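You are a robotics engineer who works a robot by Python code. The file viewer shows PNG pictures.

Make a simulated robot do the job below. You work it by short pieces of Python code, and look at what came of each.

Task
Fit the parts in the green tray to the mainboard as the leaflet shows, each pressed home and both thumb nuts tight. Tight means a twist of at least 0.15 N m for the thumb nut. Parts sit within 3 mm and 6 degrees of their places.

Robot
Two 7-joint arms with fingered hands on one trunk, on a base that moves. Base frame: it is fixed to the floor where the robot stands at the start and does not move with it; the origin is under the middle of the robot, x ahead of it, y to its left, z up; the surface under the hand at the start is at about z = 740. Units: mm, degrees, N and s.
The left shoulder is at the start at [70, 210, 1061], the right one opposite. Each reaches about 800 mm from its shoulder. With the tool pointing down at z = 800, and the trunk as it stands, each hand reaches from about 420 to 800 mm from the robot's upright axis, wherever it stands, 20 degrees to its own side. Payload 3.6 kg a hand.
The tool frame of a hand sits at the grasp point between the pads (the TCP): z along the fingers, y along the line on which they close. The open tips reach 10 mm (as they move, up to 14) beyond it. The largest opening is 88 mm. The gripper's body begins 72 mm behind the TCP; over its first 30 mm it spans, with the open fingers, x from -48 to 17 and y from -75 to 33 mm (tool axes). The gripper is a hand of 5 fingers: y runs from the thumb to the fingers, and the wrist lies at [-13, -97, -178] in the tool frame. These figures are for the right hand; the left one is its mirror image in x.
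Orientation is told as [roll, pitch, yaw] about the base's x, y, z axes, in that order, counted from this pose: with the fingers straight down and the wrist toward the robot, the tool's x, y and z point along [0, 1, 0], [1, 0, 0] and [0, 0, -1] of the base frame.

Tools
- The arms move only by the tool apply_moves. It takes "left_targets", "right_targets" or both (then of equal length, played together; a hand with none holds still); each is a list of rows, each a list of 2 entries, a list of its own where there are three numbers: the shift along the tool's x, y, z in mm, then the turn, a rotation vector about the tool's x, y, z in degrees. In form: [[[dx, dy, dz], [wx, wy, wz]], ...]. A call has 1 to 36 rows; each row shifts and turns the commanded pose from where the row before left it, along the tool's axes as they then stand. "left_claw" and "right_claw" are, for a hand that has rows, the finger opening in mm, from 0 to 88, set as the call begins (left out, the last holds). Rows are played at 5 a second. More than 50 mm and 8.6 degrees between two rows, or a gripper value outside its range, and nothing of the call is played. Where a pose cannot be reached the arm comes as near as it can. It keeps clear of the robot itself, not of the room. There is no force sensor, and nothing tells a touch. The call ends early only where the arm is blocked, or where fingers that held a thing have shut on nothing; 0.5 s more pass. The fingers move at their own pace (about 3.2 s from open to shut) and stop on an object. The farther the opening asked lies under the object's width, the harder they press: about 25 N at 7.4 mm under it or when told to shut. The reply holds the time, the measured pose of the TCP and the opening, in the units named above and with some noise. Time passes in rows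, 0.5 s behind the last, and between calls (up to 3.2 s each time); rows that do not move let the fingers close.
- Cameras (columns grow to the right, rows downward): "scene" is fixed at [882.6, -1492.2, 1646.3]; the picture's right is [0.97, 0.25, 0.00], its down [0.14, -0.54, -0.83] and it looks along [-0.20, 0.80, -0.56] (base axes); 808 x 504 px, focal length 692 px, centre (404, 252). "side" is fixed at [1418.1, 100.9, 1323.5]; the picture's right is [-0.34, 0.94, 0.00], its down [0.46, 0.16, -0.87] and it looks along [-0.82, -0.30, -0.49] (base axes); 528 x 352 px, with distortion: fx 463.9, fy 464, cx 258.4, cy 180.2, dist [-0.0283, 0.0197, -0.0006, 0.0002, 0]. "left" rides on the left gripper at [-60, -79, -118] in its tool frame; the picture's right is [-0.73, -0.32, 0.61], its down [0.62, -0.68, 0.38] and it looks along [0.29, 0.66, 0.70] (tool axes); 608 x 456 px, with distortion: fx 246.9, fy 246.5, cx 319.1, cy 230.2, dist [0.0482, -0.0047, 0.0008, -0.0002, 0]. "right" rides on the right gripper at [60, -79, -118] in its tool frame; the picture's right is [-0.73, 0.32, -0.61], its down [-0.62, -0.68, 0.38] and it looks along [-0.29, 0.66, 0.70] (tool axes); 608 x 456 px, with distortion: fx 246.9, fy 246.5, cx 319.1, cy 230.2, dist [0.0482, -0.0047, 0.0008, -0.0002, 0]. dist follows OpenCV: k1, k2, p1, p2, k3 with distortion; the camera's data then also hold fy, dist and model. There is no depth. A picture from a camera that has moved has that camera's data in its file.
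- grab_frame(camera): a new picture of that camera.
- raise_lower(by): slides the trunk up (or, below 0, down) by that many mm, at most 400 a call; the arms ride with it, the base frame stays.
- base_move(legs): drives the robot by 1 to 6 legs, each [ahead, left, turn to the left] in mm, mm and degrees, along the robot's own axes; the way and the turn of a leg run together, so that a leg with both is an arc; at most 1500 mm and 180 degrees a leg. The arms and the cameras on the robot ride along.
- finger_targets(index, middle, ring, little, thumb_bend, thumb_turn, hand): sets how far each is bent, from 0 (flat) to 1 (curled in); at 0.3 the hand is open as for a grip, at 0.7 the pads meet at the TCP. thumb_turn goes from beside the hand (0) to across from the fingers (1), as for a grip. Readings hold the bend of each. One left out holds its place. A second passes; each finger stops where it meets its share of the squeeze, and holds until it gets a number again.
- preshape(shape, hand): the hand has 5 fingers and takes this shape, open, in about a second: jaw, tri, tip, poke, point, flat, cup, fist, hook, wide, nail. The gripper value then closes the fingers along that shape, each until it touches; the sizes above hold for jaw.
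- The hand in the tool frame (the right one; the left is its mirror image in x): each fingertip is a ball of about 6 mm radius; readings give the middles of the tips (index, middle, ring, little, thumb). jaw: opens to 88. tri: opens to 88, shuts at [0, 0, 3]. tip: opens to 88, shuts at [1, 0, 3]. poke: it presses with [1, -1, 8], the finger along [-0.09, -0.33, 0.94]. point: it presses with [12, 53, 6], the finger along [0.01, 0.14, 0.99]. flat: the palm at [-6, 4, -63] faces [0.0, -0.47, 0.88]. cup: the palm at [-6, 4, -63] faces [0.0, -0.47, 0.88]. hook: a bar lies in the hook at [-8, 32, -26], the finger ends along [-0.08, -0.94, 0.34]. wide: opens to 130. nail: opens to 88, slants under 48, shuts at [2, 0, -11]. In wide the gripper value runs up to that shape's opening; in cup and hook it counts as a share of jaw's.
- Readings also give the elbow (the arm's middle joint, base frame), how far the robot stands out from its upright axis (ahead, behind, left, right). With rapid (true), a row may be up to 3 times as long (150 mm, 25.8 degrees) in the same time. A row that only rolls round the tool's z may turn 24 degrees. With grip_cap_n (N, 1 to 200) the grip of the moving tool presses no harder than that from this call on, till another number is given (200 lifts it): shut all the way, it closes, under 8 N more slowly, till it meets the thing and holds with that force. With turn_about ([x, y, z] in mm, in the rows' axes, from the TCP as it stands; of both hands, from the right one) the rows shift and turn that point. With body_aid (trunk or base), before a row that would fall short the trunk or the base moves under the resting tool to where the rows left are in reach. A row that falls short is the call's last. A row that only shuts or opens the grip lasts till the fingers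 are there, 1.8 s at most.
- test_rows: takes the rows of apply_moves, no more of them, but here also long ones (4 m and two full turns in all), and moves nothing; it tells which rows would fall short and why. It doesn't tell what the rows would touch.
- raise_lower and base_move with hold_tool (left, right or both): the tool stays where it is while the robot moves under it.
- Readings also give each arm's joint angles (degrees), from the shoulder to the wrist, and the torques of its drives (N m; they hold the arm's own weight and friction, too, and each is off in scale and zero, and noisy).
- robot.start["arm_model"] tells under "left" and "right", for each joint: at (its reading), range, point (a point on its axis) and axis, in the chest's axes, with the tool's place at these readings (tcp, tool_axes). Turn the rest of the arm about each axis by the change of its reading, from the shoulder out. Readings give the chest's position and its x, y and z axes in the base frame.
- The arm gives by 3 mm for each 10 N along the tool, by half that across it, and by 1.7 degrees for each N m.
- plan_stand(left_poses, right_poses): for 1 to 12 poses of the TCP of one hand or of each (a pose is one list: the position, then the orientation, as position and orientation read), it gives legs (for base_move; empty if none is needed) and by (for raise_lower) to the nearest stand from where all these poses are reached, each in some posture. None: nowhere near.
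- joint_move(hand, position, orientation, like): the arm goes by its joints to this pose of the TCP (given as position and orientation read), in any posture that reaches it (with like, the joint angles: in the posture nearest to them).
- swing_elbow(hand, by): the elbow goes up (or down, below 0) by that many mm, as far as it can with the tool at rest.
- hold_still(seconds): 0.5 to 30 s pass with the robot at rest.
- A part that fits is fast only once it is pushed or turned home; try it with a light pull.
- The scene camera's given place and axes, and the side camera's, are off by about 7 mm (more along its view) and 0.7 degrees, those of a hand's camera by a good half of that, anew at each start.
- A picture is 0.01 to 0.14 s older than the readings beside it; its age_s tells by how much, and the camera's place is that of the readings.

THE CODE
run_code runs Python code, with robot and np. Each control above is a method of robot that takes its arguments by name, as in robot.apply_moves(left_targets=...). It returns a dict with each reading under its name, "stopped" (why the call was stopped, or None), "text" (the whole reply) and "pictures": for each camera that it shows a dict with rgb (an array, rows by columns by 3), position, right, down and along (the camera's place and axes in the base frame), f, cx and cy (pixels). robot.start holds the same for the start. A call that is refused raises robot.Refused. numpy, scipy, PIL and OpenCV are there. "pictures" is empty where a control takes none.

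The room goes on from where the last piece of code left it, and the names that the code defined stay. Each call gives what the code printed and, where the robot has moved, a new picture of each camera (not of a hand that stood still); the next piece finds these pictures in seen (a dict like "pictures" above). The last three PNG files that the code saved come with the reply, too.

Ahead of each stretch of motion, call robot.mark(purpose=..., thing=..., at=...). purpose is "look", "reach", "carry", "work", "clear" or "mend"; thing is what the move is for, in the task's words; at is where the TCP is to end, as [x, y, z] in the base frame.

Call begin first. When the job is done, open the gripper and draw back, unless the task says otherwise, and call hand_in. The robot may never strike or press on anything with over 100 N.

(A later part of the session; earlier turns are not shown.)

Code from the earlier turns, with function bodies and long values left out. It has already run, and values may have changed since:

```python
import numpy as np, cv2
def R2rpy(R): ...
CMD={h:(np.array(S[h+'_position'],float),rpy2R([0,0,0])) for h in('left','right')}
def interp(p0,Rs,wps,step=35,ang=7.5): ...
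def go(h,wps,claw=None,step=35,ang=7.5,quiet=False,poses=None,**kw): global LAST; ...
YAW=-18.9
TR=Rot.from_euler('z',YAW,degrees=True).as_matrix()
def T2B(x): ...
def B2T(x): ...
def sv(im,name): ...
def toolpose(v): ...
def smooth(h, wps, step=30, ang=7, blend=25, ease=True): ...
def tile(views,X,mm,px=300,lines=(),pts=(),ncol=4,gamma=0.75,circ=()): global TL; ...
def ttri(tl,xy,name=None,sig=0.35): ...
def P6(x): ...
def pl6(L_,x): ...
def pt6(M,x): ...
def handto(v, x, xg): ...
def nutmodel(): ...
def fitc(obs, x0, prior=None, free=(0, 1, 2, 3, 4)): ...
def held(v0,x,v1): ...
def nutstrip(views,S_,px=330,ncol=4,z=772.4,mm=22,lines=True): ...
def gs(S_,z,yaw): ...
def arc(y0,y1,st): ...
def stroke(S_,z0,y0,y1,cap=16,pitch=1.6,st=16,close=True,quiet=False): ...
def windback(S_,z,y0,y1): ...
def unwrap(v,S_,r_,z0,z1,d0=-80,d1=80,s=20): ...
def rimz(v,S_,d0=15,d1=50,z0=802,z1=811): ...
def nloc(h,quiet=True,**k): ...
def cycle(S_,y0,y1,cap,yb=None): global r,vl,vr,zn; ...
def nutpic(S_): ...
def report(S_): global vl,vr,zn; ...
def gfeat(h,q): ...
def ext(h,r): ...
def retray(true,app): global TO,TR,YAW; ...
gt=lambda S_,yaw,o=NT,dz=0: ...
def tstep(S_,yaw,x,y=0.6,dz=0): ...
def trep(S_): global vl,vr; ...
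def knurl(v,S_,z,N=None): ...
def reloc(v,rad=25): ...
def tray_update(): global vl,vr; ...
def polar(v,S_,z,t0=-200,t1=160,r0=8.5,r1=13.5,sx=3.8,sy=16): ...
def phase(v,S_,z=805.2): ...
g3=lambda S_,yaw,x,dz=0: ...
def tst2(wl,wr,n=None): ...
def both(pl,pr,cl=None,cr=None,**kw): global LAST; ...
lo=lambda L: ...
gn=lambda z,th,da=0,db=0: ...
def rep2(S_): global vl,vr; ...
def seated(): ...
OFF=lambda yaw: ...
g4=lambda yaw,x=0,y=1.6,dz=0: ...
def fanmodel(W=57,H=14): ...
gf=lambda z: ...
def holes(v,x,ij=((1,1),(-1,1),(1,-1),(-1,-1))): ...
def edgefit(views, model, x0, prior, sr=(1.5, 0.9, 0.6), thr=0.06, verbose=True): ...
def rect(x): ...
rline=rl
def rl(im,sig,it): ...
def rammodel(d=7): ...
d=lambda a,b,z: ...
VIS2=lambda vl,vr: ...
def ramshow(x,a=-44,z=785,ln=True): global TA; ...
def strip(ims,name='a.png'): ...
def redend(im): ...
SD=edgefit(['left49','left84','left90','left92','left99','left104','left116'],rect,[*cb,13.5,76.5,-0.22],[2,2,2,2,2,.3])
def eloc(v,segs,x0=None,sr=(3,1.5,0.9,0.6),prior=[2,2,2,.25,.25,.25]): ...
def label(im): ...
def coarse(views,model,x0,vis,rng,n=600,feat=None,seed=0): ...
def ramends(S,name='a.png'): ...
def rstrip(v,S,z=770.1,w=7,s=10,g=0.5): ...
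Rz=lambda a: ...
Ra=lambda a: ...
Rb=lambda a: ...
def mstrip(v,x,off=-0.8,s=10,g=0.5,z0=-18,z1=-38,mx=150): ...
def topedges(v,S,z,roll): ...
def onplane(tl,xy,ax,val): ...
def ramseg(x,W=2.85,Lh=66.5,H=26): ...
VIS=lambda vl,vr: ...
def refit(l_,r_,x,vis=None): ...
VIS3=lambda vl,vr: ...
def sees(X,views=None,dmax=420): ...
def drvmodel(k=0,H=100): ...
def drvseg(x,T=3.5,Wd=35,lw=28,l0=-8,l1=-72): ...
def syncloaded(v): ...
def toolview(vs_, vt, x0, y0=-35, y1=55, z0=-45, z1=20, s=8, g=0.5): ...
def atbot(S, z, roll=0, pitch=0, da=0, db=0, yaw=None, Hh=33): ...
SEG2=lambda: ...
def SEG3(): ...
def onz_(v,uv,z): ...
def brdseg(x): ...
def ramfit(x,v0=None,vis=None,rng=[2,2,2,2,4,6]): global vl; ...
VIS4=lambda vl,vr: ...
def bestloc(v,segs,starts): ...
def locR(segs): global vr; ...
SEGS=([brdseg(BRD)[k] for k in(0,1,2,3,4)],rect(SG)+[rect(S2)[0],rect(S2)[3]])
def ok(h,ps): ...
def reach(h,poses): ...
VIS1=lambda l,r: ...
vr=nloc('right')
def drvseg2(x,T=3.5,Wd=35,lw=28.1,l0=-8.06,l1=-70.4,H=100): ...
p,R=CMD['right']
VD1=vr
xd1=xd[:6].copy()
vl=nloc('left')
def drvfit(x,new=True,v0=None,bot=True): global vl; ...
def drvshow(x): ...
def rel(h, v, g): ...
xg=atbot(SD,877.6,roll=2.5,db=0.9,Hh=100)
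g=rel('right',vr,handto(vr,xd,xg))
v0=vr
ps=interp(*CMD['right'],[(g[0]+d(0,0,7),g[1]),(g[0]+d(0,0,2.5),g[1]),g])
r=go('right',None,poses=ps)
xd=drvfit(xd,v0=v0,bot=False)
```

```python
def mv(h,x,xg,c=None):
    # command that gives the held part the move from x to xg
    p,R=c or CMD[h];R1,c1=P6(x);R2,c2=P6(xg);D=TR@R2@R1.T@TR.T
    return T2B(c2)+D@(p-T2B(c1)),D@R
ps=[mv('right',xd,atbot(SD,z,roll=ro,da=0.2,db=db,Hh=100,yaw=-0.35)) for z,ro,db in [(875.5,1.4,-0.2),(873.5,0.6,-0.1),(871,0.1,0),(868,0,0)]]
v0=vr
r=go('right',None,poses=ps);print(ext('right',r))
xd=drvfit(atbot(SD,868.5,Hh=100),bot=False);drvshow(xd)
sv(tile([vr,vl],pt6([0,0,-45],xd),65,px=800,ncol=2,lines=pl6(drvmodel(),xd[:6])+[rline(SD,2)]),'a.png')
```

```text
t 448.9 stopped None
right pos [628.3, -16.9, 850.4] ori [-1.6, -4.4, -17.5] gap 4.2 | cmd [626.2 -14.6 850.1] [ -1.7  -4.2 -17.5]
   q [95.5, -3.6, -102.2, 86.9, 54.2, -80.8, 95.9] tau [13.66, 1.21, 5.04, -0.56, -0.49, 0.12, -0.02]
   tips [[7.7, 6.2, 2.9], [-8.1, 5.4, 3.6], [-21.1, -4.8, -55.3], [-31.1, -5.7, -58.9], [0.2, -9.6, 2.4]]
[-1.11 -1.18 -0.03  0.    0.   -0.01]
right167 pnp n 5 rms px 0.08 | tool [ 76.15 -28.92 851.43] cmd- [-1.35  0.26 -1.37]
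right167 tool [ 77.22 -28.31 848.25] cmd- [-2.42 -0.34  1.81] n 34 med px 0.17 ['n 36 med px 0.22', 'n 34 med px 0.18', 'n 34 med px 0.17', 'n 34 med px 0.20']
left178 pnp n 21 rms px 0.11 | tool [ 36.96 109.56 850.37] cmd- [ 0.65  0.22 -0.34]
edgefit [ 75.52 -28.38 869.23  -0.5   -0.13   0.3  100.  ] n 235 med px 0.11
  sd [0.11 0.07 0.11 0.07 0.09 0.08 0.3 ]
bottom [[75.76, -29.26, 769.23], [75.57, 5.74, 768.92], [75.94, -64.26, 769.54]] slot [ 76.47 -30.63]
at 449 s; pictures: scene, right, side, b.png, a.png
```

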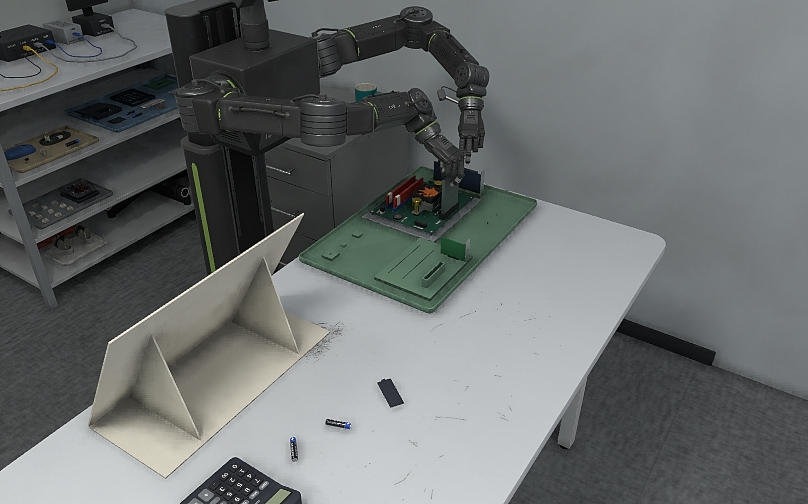

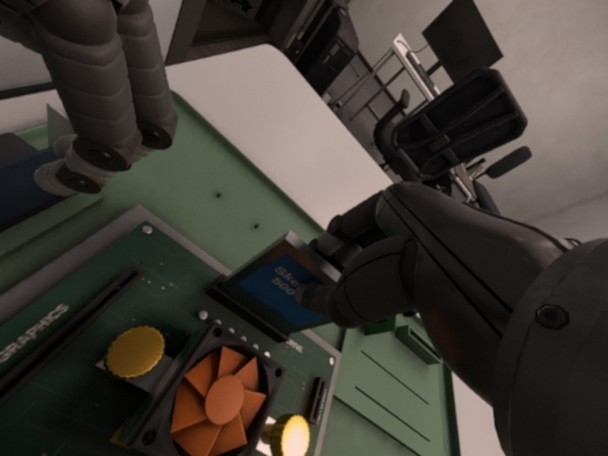

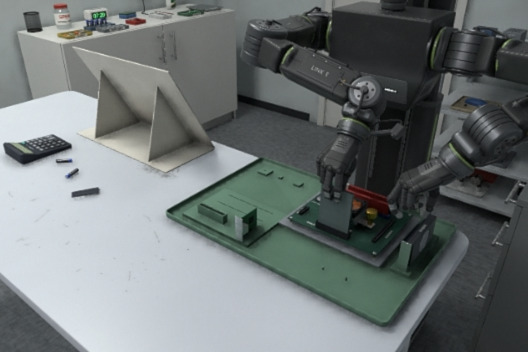

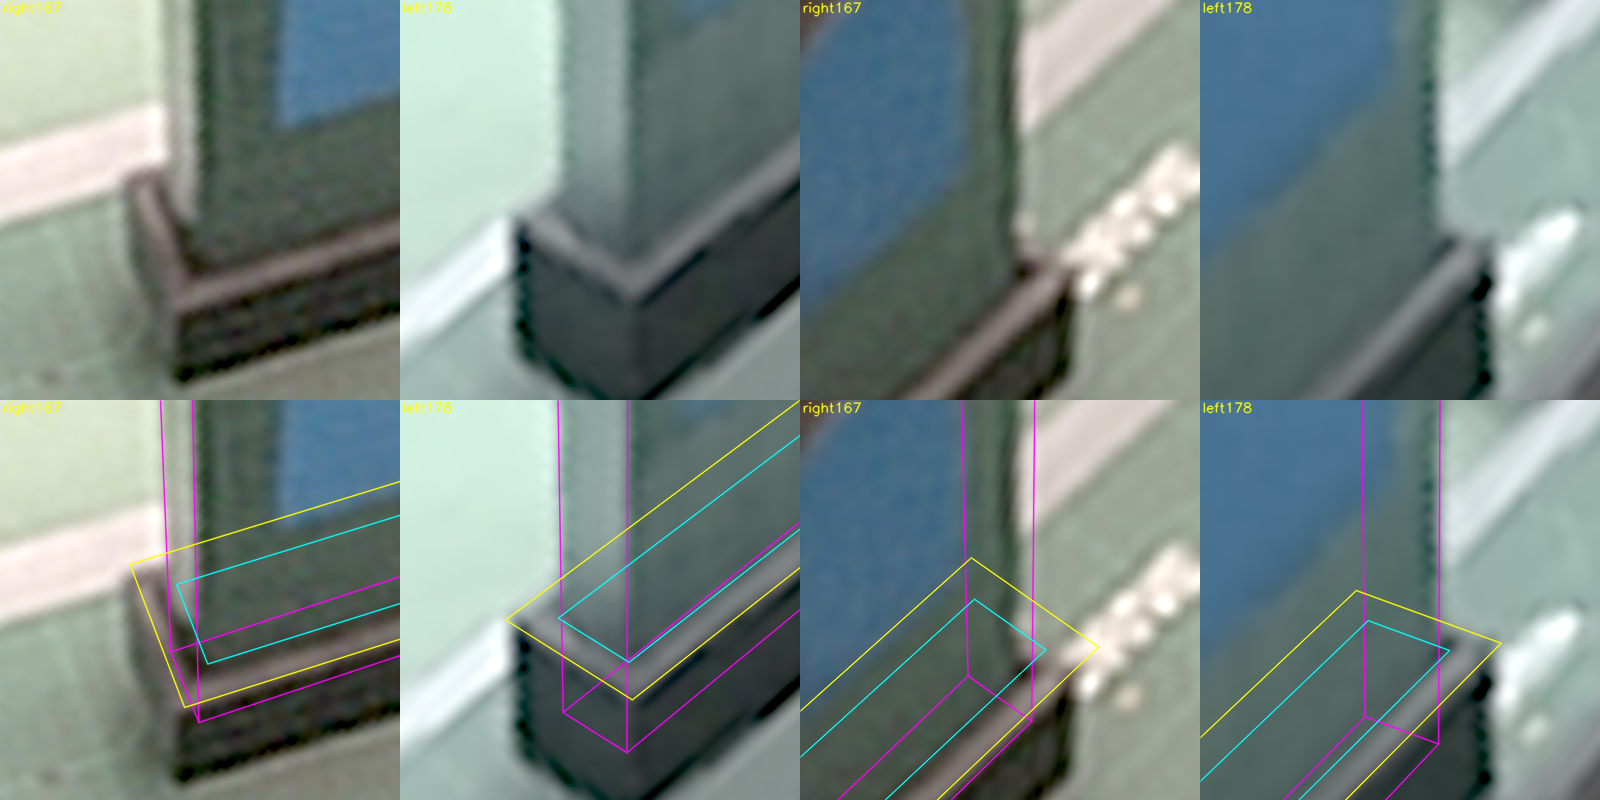

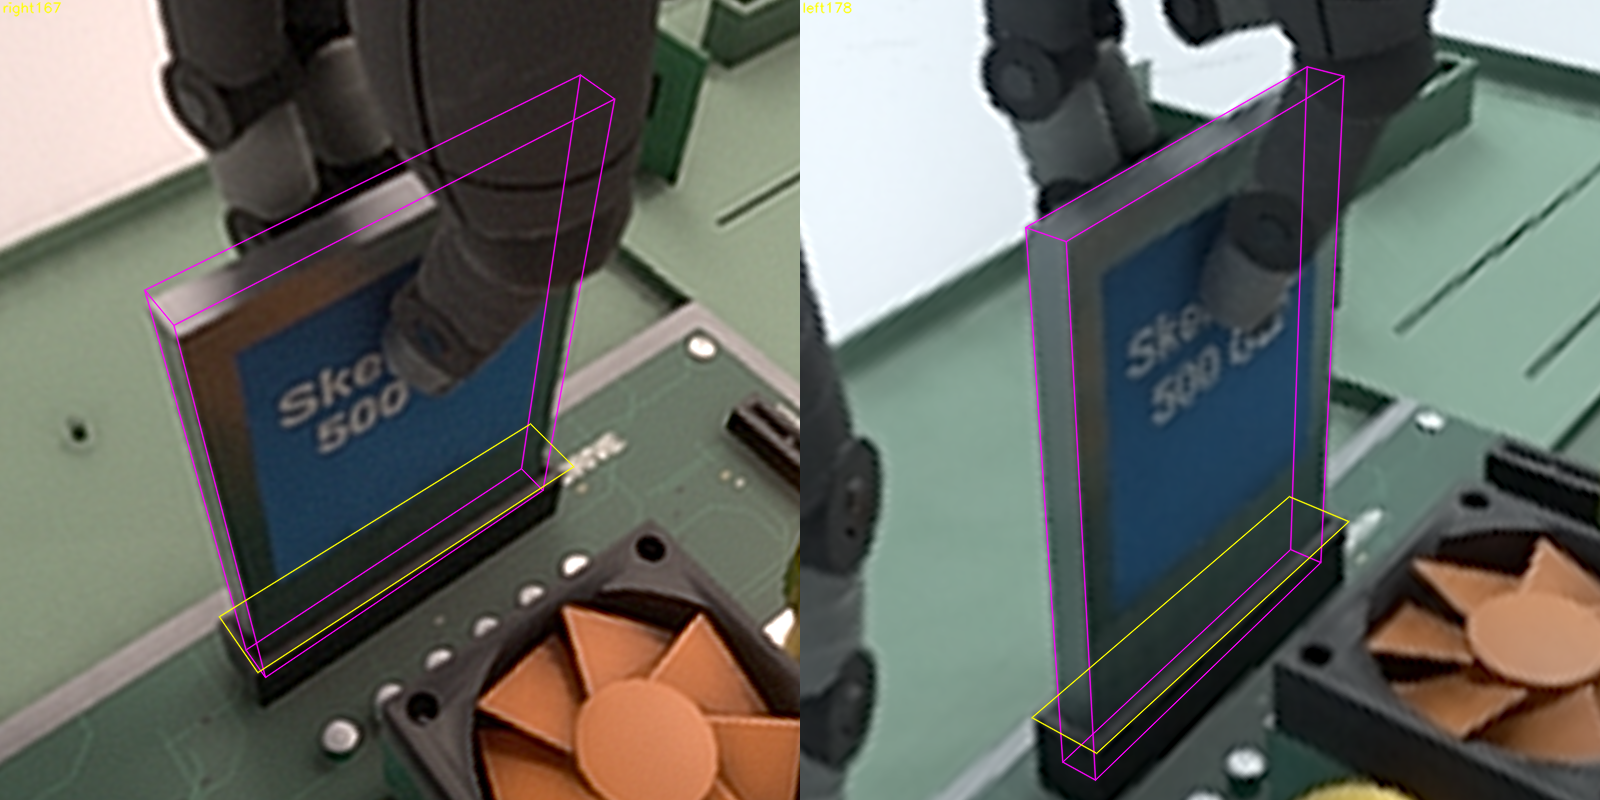

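```python
def drvL(y,new=True):
    global vl
    if new: vl=nloc('left')
    mk=lambda y:atbot(SD,y[0],roll=y[1],pitch=y[2],da=y[3],db=y[4],Hh=y[0]-774)
    y=edgefit2([vl],lambda y:drvseg2(mk(y)),np.r_[y[:3],0,0],[3,2,2,0.15,0.15],vis={vl:[0,2,3,4,5,6,7,8,9,10,11,12,13]},sr=(2.5,1.5,0.8,0.6),verbose=True)
    x=mk(y);sv(tile([vl],pt6([0,0,-45],x),62,px=900,lines=pl6(drvmodel(),x)+[rline(SD,2)]+[(np.array(s),1) for s in drvseg2(x)[5:11]]),'a.png');print(x.round(2));return y
yd=drvL([868,-0.5,0],new=False)
p,R=CMD['right']
robot.mark(purpose='work',thing='drive',at=list(map(float,p+d(0,-0.8,-6))))
ps=[(p+d(0,b,z),R) for b,z in [(-0.5,-3),(-0.8,-6),(-0.8,-9.5),(-0.8,-13)]]
ok('right',ps)
r=go('right',None,poses=ps,grip_cap_n=20);print(ext('right',r))
yd=drvL([yd[0]-(850.4-r['right_position'][2])+2,0,0])
```

```text
edgefit [868.69  -0.69  -0.5    0.47  -0.07] n 118 med px 0.09
  sd [0.27 0.18 0.16 0.14 0.17]
[ 76.12 -29.56 868.69  -0.69  -0.5   -0.3 ]
t 450.1 stopped None
right pos [627.2, -18.2, 845.4] ori [-1.5, -4.4, -17.8] gap 1.2 | cmd [625.9 -15.4 837.1] [ -1.7  -4.2 -17.5]
   q [94.5, -3.6, -102.8, 86.6, 53.2, -80.5, 96.5] tau [6.71, -2.36, 2.55, 1.74, 1.17, 1.14, -0.14]
   tips [[11.2, 5.0, 2.6], [-4.2, 4.9, 2.0], [-20.5, -3.6, -54.9], [-31.1, -5.7, -58.9], [0.9, -9.0, 2.0]]
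[ 1.86 -5.27 12.44  0.    0.   -0.17]
left179 pnp n 23 rms px 0.17 | tool [ 36.46 108.53 850.85] cmd- [ 1.15  1.25 -0.82]
edgefit [861.85   1.89   1.32   0.08  -0.14] n 105 med px 0.14
  sd [0.35 0.24 0.21 0.15 0.22]
[ 78.56 -33.67 861.85   1.89   1.32  -0.3 ]
at 450 s; pictures: scene, right, side, a.png
```

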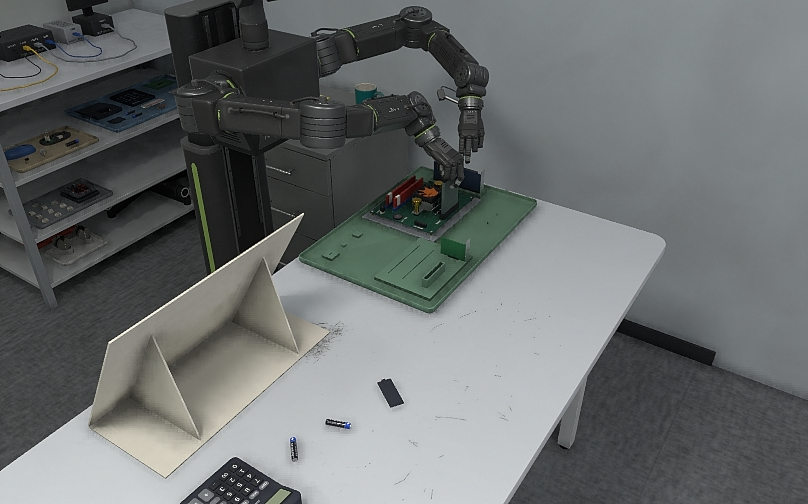

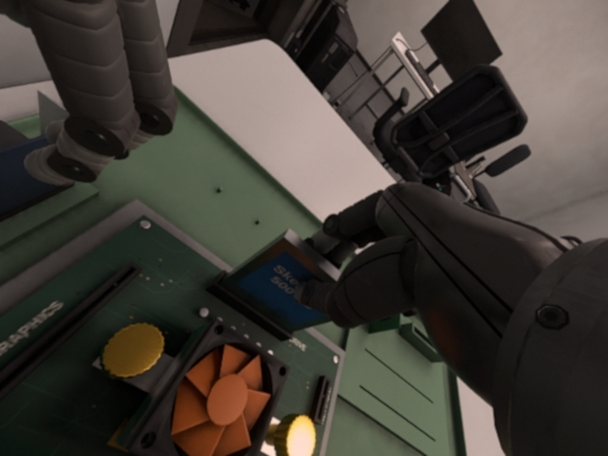

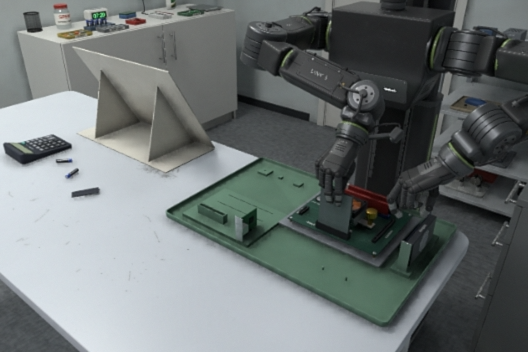

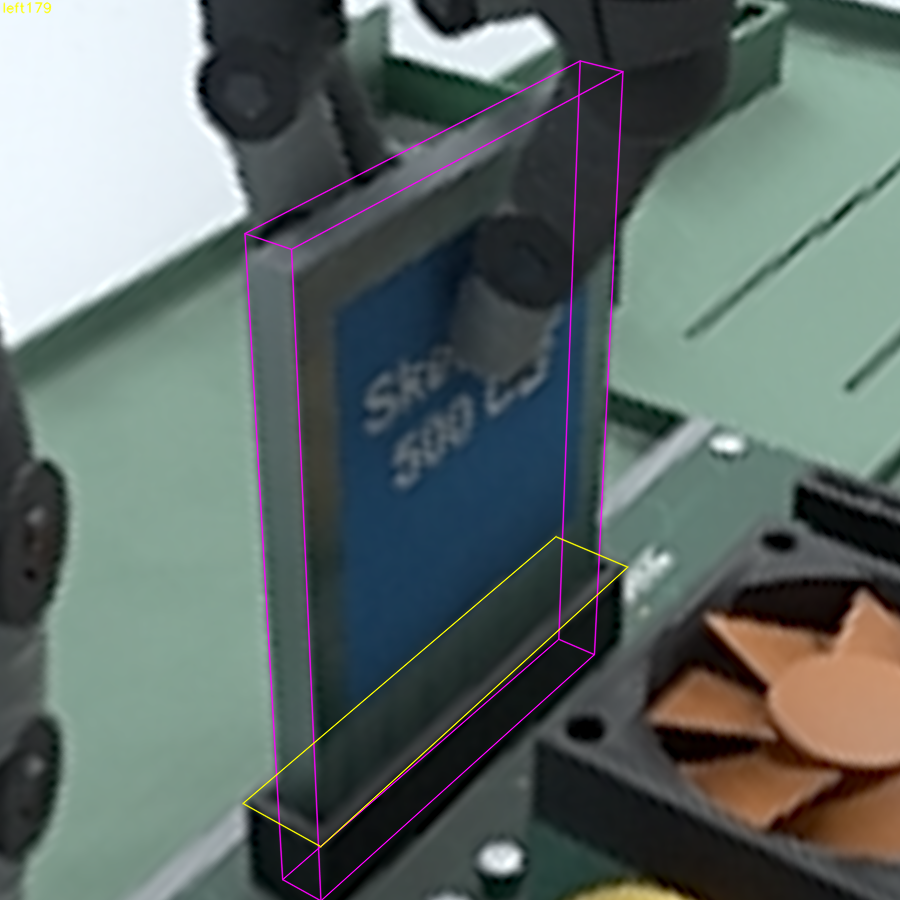

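```python
yd=drvL([861.5,0,0],new=False)
```

```text
edgefit [860.61   0.01  -0.18   1.55  -2.  ] n 118 med px 0.10
  sd [0.38 0.18 0.17 0.24 0.34]
[ 77.75 -32.63 860.61   0.01  -0.18  -0.3 ]
at 450 s; pictures: a.png
```

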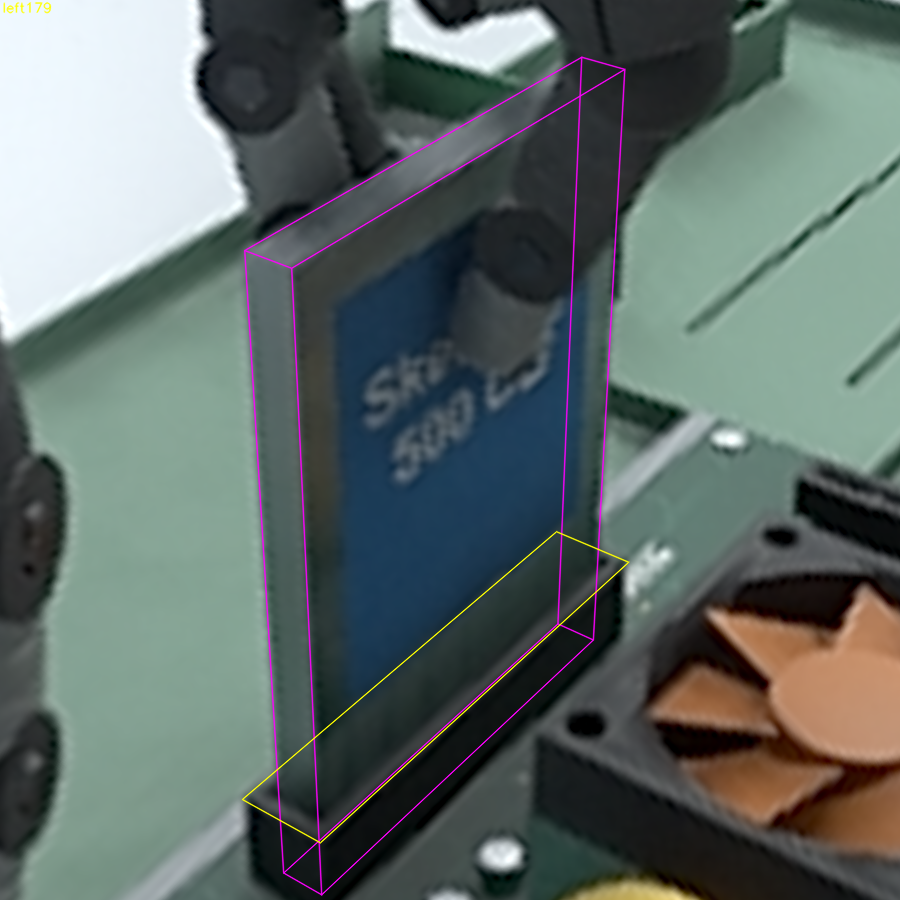

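```python
def drvL(y,new=True,v=None):
    global vl
    if new: vl=nloc('left')
    v=v or vl
    mk=lambda y:atbot(SD,y[0],roll=y[1],pitch=y[2],da=y[3],Hh=y[0]-774)
    y=edgefit2([v],lambda y:drvseg2(mk(y)),np.r_[y[:3],0],[3,0.5,0.5,0.15],vis={v:[0,2,3,4,5,6,7,8,9,10,11,12,13]},sr=(2.0,1.2,0.8,0.6),verbose=True)
    x=mk(y);sv(tile([v],pt6([0,0,-45],x),62,px=900,lines=pl6(drvmodel(),x)+[rline(SD,2)]),'a.png');print(x.round(2));return y
drvL([867.5,-0.3,0],new=False,v='left178')
yd=drvL([862,0,0],new=False)
p,R=CMD['right']
ps=[(p+d(0,b,z),R) for b,z in [(0.3,-3),(0.5,-5.5)]]
ok('right',ps)
r=go('right',None,poses=ps);print(ext('right',r))
yd=drvL(yd)
```

```text
edgefit [868.67  -0.62  -0.46   0.42] n 118 med px 0.10
  sd [0.24 0.18 0.16 0.1 ]
[ 76.15 -29.59 868.67  -0.62  -0.46  -0.3 ]
edgefit [862.51  -0.19  -0.62   0.1 ] n 119 med px 0.17
  sd [0.29 0.2  0.16 0.13]
[ 75.62 -30.33 862.51  -0.19  -0.62  -0.3 ]
t 451.0 stopped None
right pos [627.0, -15.2, 841.6] ori [-1.5, -4.4, -17.9] gap 4.1 | cmd [626.1 -14.9 831.6] [ -1.7  -4.2 -17.5]
   q [94.1, -3.9, -102.9, 86.2, 52.9, -80.4, 96.4] tau [3.09, -1.1, -0.79, 1.74, 2.13, 0.47, -0.25]
   tips [[7.5, 6.5, 3.4], [-10.4, 6.3, 3.1], [-20.5, -3.6, -54.9], [-30.9, -4.0, -59.0], [-1.2, -7.2, 0.8]]
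[ 1.94 -1.8  20.42  0.    0.   -0.09]
left180 pnp n 26 rms px 0.13 | tool [ 35.82 109.4  850.46] cmd- [ 1.79  0.38 -0.43]
edgefit [862.43   0.03  -0.55   0.19] n 117 med px 0.16
  sd [0.27 0.21 0.14 0.15]
[ 75.81 -30.67 862.43   0.03  -0.55  -0.3 ]
at 451 s; pictures: scene, side, a.png
```

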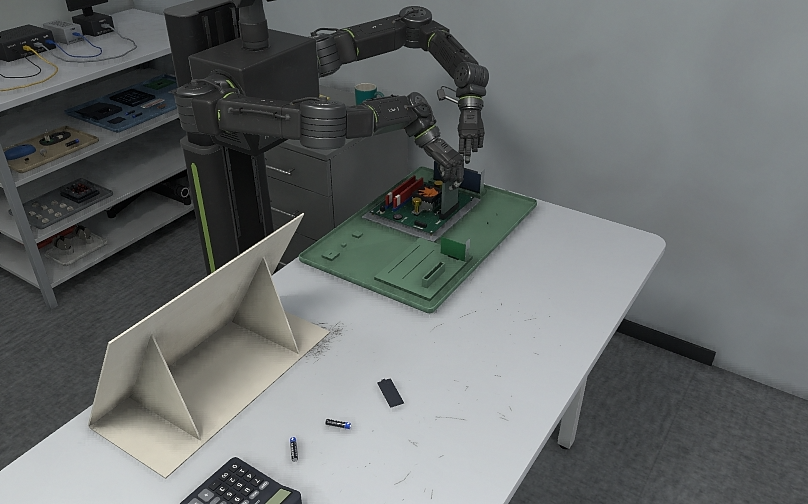

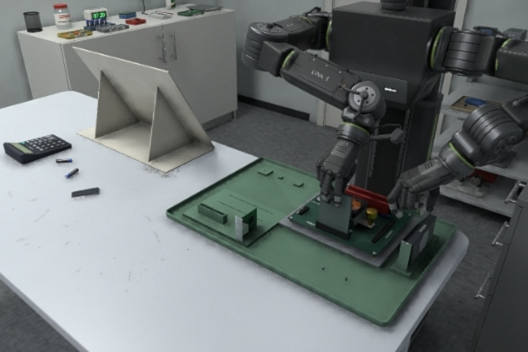

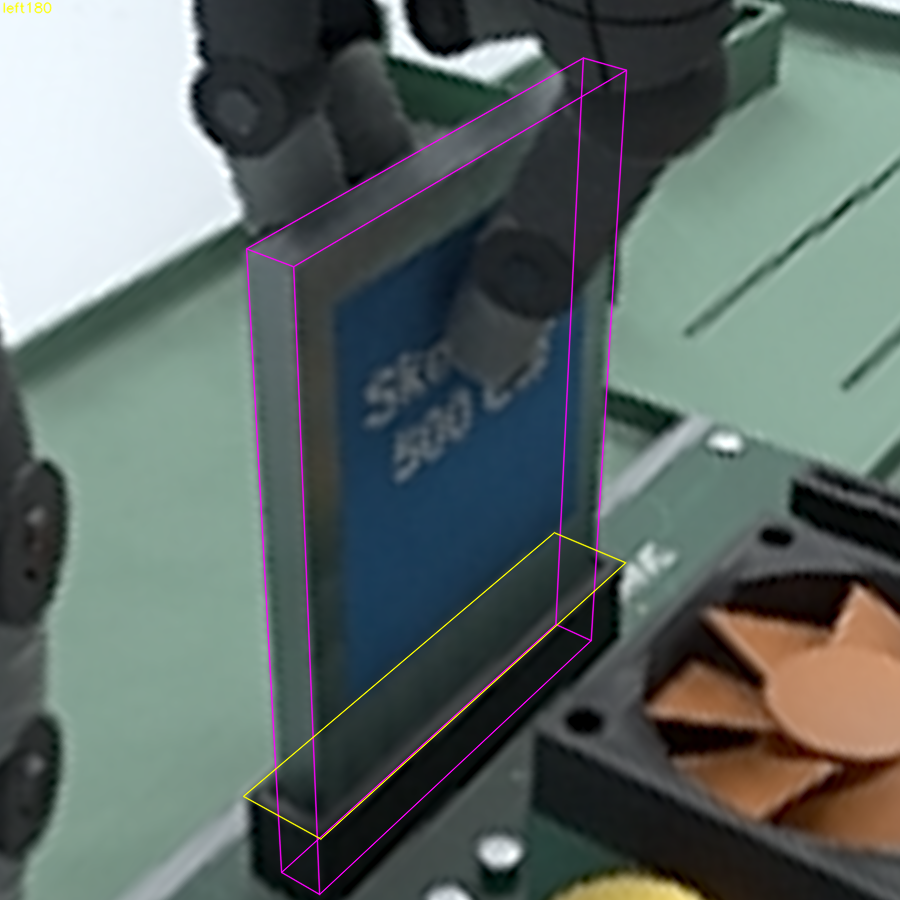

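```python
p,R=CMD['right']
ps=[(p+d(0,0,z),R) for z in (6,11,14)]
r=go('right',None,poses=ps);print(ext('right',r))
yd=drvL(yd)
```

```text
t 451.8 stopped None
right pos [628.4, -15.9, 843.7] ori [-1.8, -3.9, -17.6] gap 3.3 | cmd [626.1 -14.9 845.6] [ -1.7  -4.2 -17.5]
   q [94.4, -3.7, -102.3, 86.7, 53.5, -81.0, 96.0] tau [15.91, 1.19, 6.55, 0.28, -0.48, 0.02, -0.05]
   tips [[9.2, 6.3, 2.8], [-10.4, 6.3, 3.1], [-20.5, -3.6, -54.9], [-30.9, -4.0, -59.0], [-0.9, -8.0, 0.9]]
[ 2.13  0.03 -5.71 -0.   -0.   -0.03]
left181 pnp n 20 rms px 0.12 | tool [ 37.3  109.57 850.  ] cmd- [0.3  0.21 0.04]
edgefit [862.38   0.1   -0.47   0.13] n 118 med px 0.16
  sd [0.25 0.19 0.13 0.14]
[ 75.88 -30.78 862.38   0.1   -0.47  -0.3 ]
at 452 s; pictures: scene, side, a.png
```

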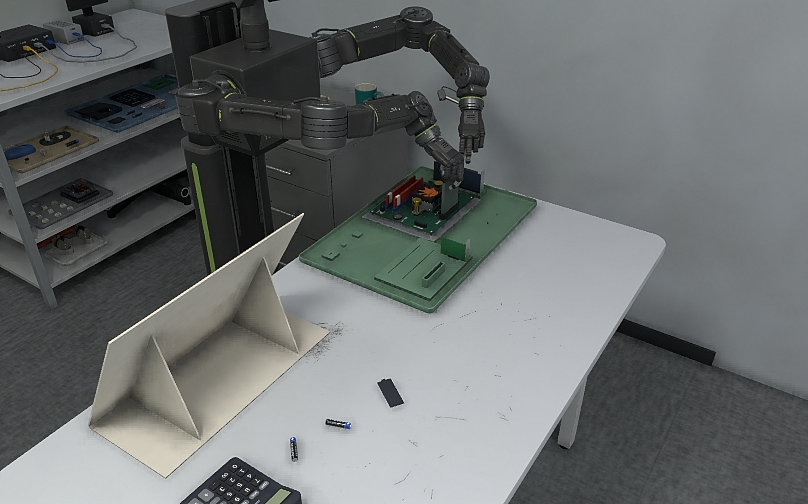

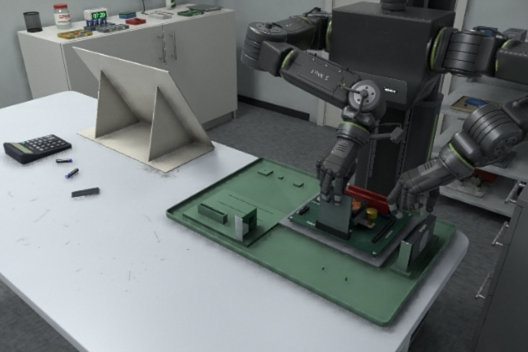

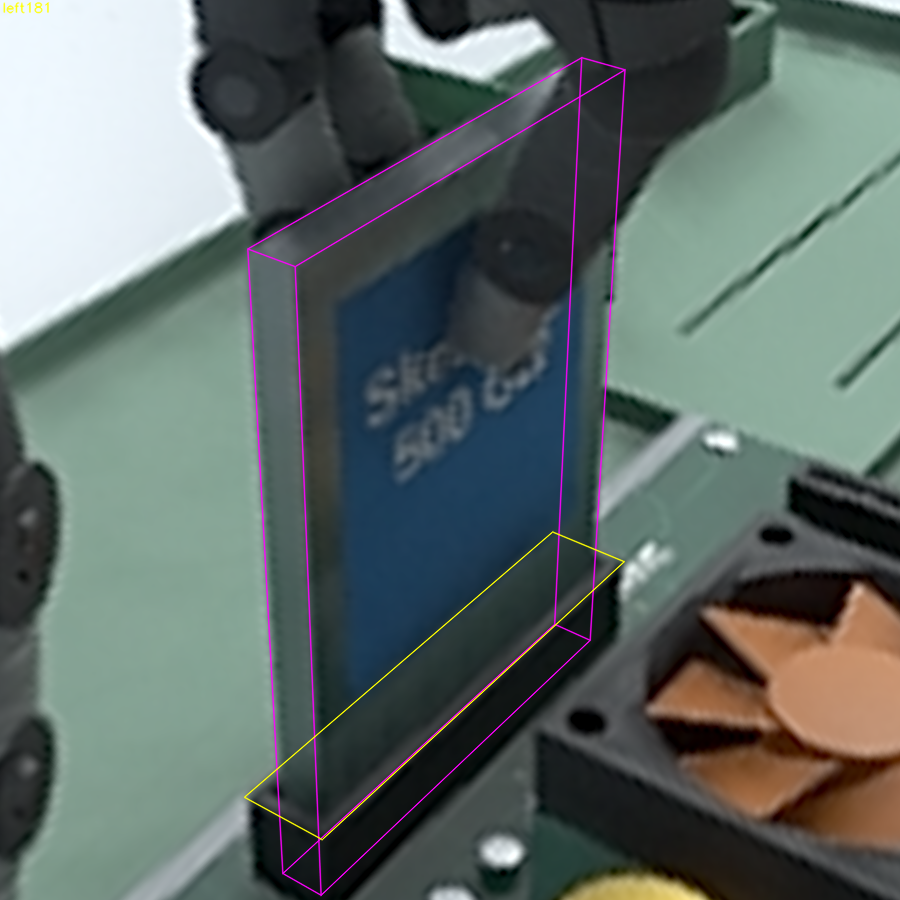

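```python
XDH=atbot(SD,yd[0],roll=yd[1],pitch=yd[2],Hh=88)
print(sees([170,-182,780]))
sv(tile(['right163','right164','right141','left94','left103','left33'],[170,-182,776],45,px=640,ncol=3,gamma=0.6),'a.png')
```

```text
[('left106', 223, [-4, -183, 920]), ('left107', 243, [-29, -175, 919]), ('left110', 266, [-57, -156, 918]), ('left112', 282, [-72, -135, 919]), ('right18', 283, [-88, -267, 859]), ('left39', 284, [-70, -89, 901]), ('left26', 290, [-69, -61, 893]), ('left103', 291, [15, 20, 921]), ('left40', 299, [-70, -89, 932]), ('right101', 307, [-115, -138, 888]), ('left102', 309, [-25, 13, 921]), ('right20', 312, [-116, -112, 886]), ('left94', 313, [-89, -74, 921]), ('left101', 319, [-59, -10, 922]), ('left57', 327, [-81, -24, 920]), ('tmpR', 331, [-117, -165, 945]), ('right167', 334, [-10, 35, 960]), ('left89', 346, [-86, 6, 919]), ('right165', 347, [-10, 33, 986]), ('right11', 348, [-155, -151, 901]), ('left33', 351, [-70, 8, 953]), ('right106', 355, [-64, 46, 920]), ('right15', 360, [-155, -151, 931]), ('right6', 362, [-163, -230, 915]), ('left67', 366, [18, 121, 920]), ('right109', 368, [-64, 45, 951]), ('left46', 369, [-99, 33, 912]), ('left1', 370, [21, -75, 1102]), ('right159', 374, [-130, 3, 907]), ('right8', 376, [-117, -285, 1000]), ('left65', 381, [-25, 114, 921]), ('right77', 381, [-150, -295, 954]), ('left58', 386, [-65, 91, 920]), ('right114', 390, [-124, 31, 923]), ('right2', 393, [-170, -339, 900]), ('right121', 393, [-118, 54, 910]), ('right134', 394, [-141, 31, 896]), ('right152', 417, [-167, 35, 898])]
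at 452 s; pictures: a.png
```

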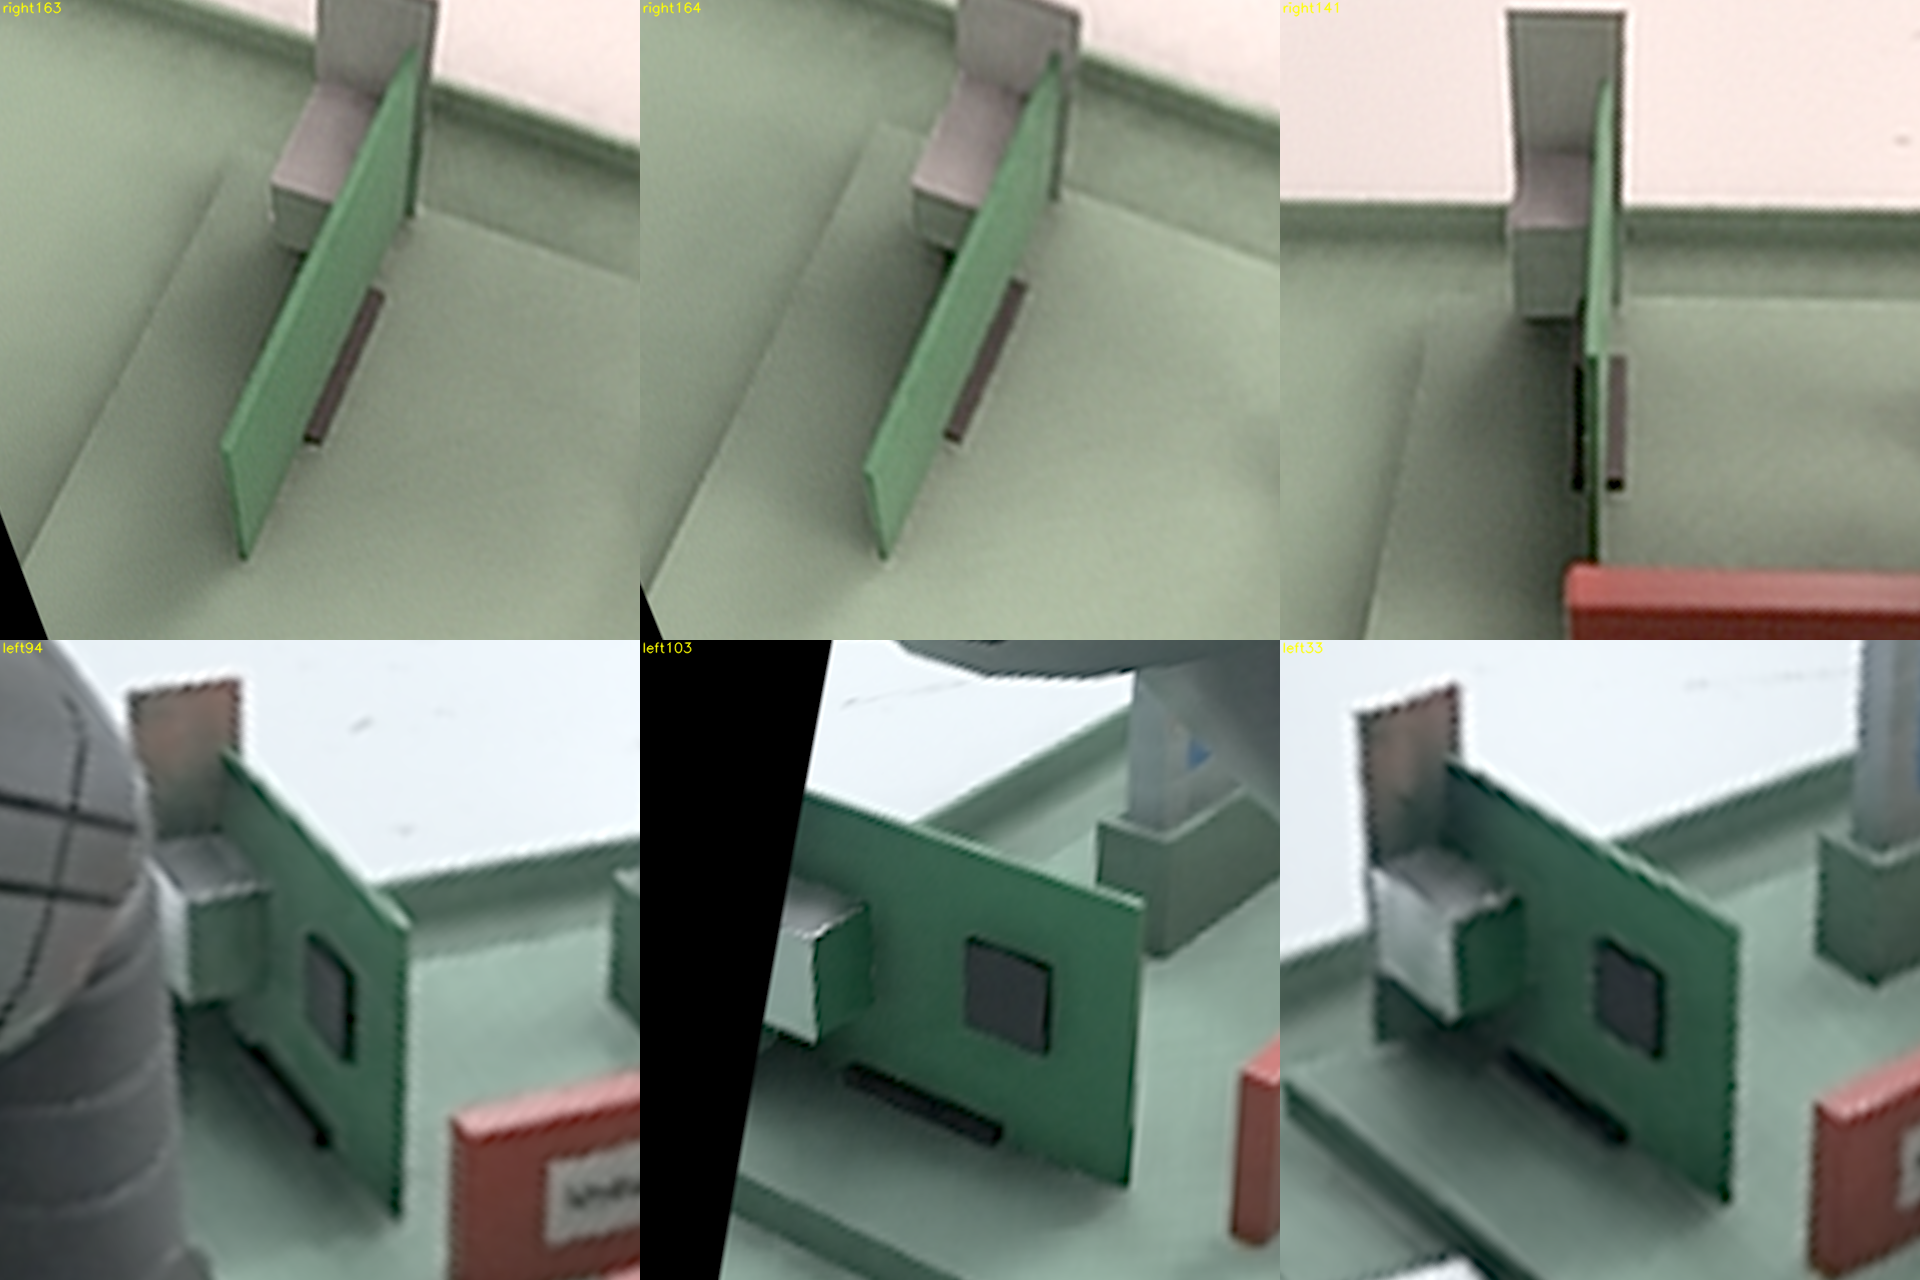

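```python
T1=TL
ttri(T1,[(227,448),(870,475),(1592,355),(406,930),(1141,906),(1738,932)]) # near top
ttri(T1,[(244,560),(884,560),(397,1219),(1128,1188),(1727,1204)]) # near bottom
ttri(T1,[(414,48),(1056,53),(1607,80),(226,750),(1453,759)]) # far top
ttri(T1,[(1508,11),(130,692),(1355,713)]) # bracket top left
ttri(T1,[(1079,14),(1626,12),(241,679),(1458,683)]) # bracket top right
ttri(T1,[(272,184),(912,184),(1512,230),(190,907),(813,940),(1452,925)]) # socket near top left
ttri(T1,[(321,434),(962,435),(1624,479)]) # right strip near top outer
ttri(T1,[(384,293),(1026,284),(1626,356)]) # right strip far top outer
ttri(T1,[(1573,490),(320,1150),(993,1146),(1618,1144)]) # left strip near bottom outer
ttri(T1,[(243,1047),(845,1069),(1503,1057)]) # left strip far top outer
ttri(T1,[(305,935),(968,940),(1597,942)]) # chip far top
ttri(T1,[(345,1064),(1046,1055),(1657,1059)]) # chip near bottom
```

```text
None [ 140.69 -181.83  794.15] [[-0.9, 1.1], [0.6, -1.9], [-0.6, 0.6], [0.3, -0.1], [0.1, 0.2], [-0.1, -0.6]]
None [ 140.56 -181.6   750.34] [[-0.7, 0.2], [0.2, -1.5], [0.5, -0.2], [-0.5, 0.4], [0.5, -0.1]]
None [ 205.03 -181.87  794.59] [[-0.2, 0.7], [0.2, -0.4], [-0.5, -0.1], [0.2, -0.3], [-0.4, -0.0]]
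None [ 207.19 -167.33  805.  ] [[0.1, -0.1], [0.1, 0.2], [0.0, -0.1]]
None [ 205.56 -184.43  805.38] [[0.4, -0.5], [-0.8, -0.2], [0.1, -0.2], [0.2, -0.2]]
None [ 185.6  -168.23  779.93] [[-0.1, 0.6], [0.3, -0.3], [-0.6, -0.0], [-0.1, 0.0], [0.0, 0.5], [0.1, -0.4]]
None [ 162.18 -185.54  752.42] [[-0.3, 1.3], [0.4, -0.8], [-0.1, -0.4]]
None [ 188.37 -185.65  753.7 ] [[-0.2, 0.7], [0.2, -0.4], [-0.0, -0.2]]
None [ 161.19 -178.26  750.58] [[-0.0, 0.1], [-0.0, 0.0], [-0.5, 0.1], [0.2, 0.3]]
None [ 187.23 -176.77  753.74] [[0.2, 0.0], [0.0, -0.4], [-0.3, 0.1]]
None [ 165.38 -177.8   782.68] [[0.1, 0.1], [-0.0, -0.0], [-0.1, -0.1]]
None [ 152.44 -178.2   769.32] [[-0.0, 0.1], [-0.5, 0.2], [0.3, 0.1]]
at 452 s; pictures: none, as the robot has not moved
```

```python
im=np.vstack([np.hstack([toolview('left176','right165',x,y0=-35,y1=55,z0=-70,z1=15,s=8) for x in (-22,-33)]),np.hstack([toolview('left170','right158',x,y0=-35,y1=55,z0=-70,z1=15,s=8) for x in (-22,-33)])]);sv(im,'a.png')
r=robot.grab_frame(camera='scene');im=r['pictures']['scene']['rgb'];r=robot.grab_frame(camera='side');im2=r['pictures']['side']['rgb']
sv(np.hstack([cv2.resize(im[125:225,400:500],None,fx=8,fy=8,interpolation=cv2.INTER_CUBIC),cv2.resize(im2[135:235,290:390],None,fx=8,fy=8,interpolation=cv2.INTER_CUBIC)]),'b.png')
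```

```text
at 452 s; pictures: a.png, b.png
```

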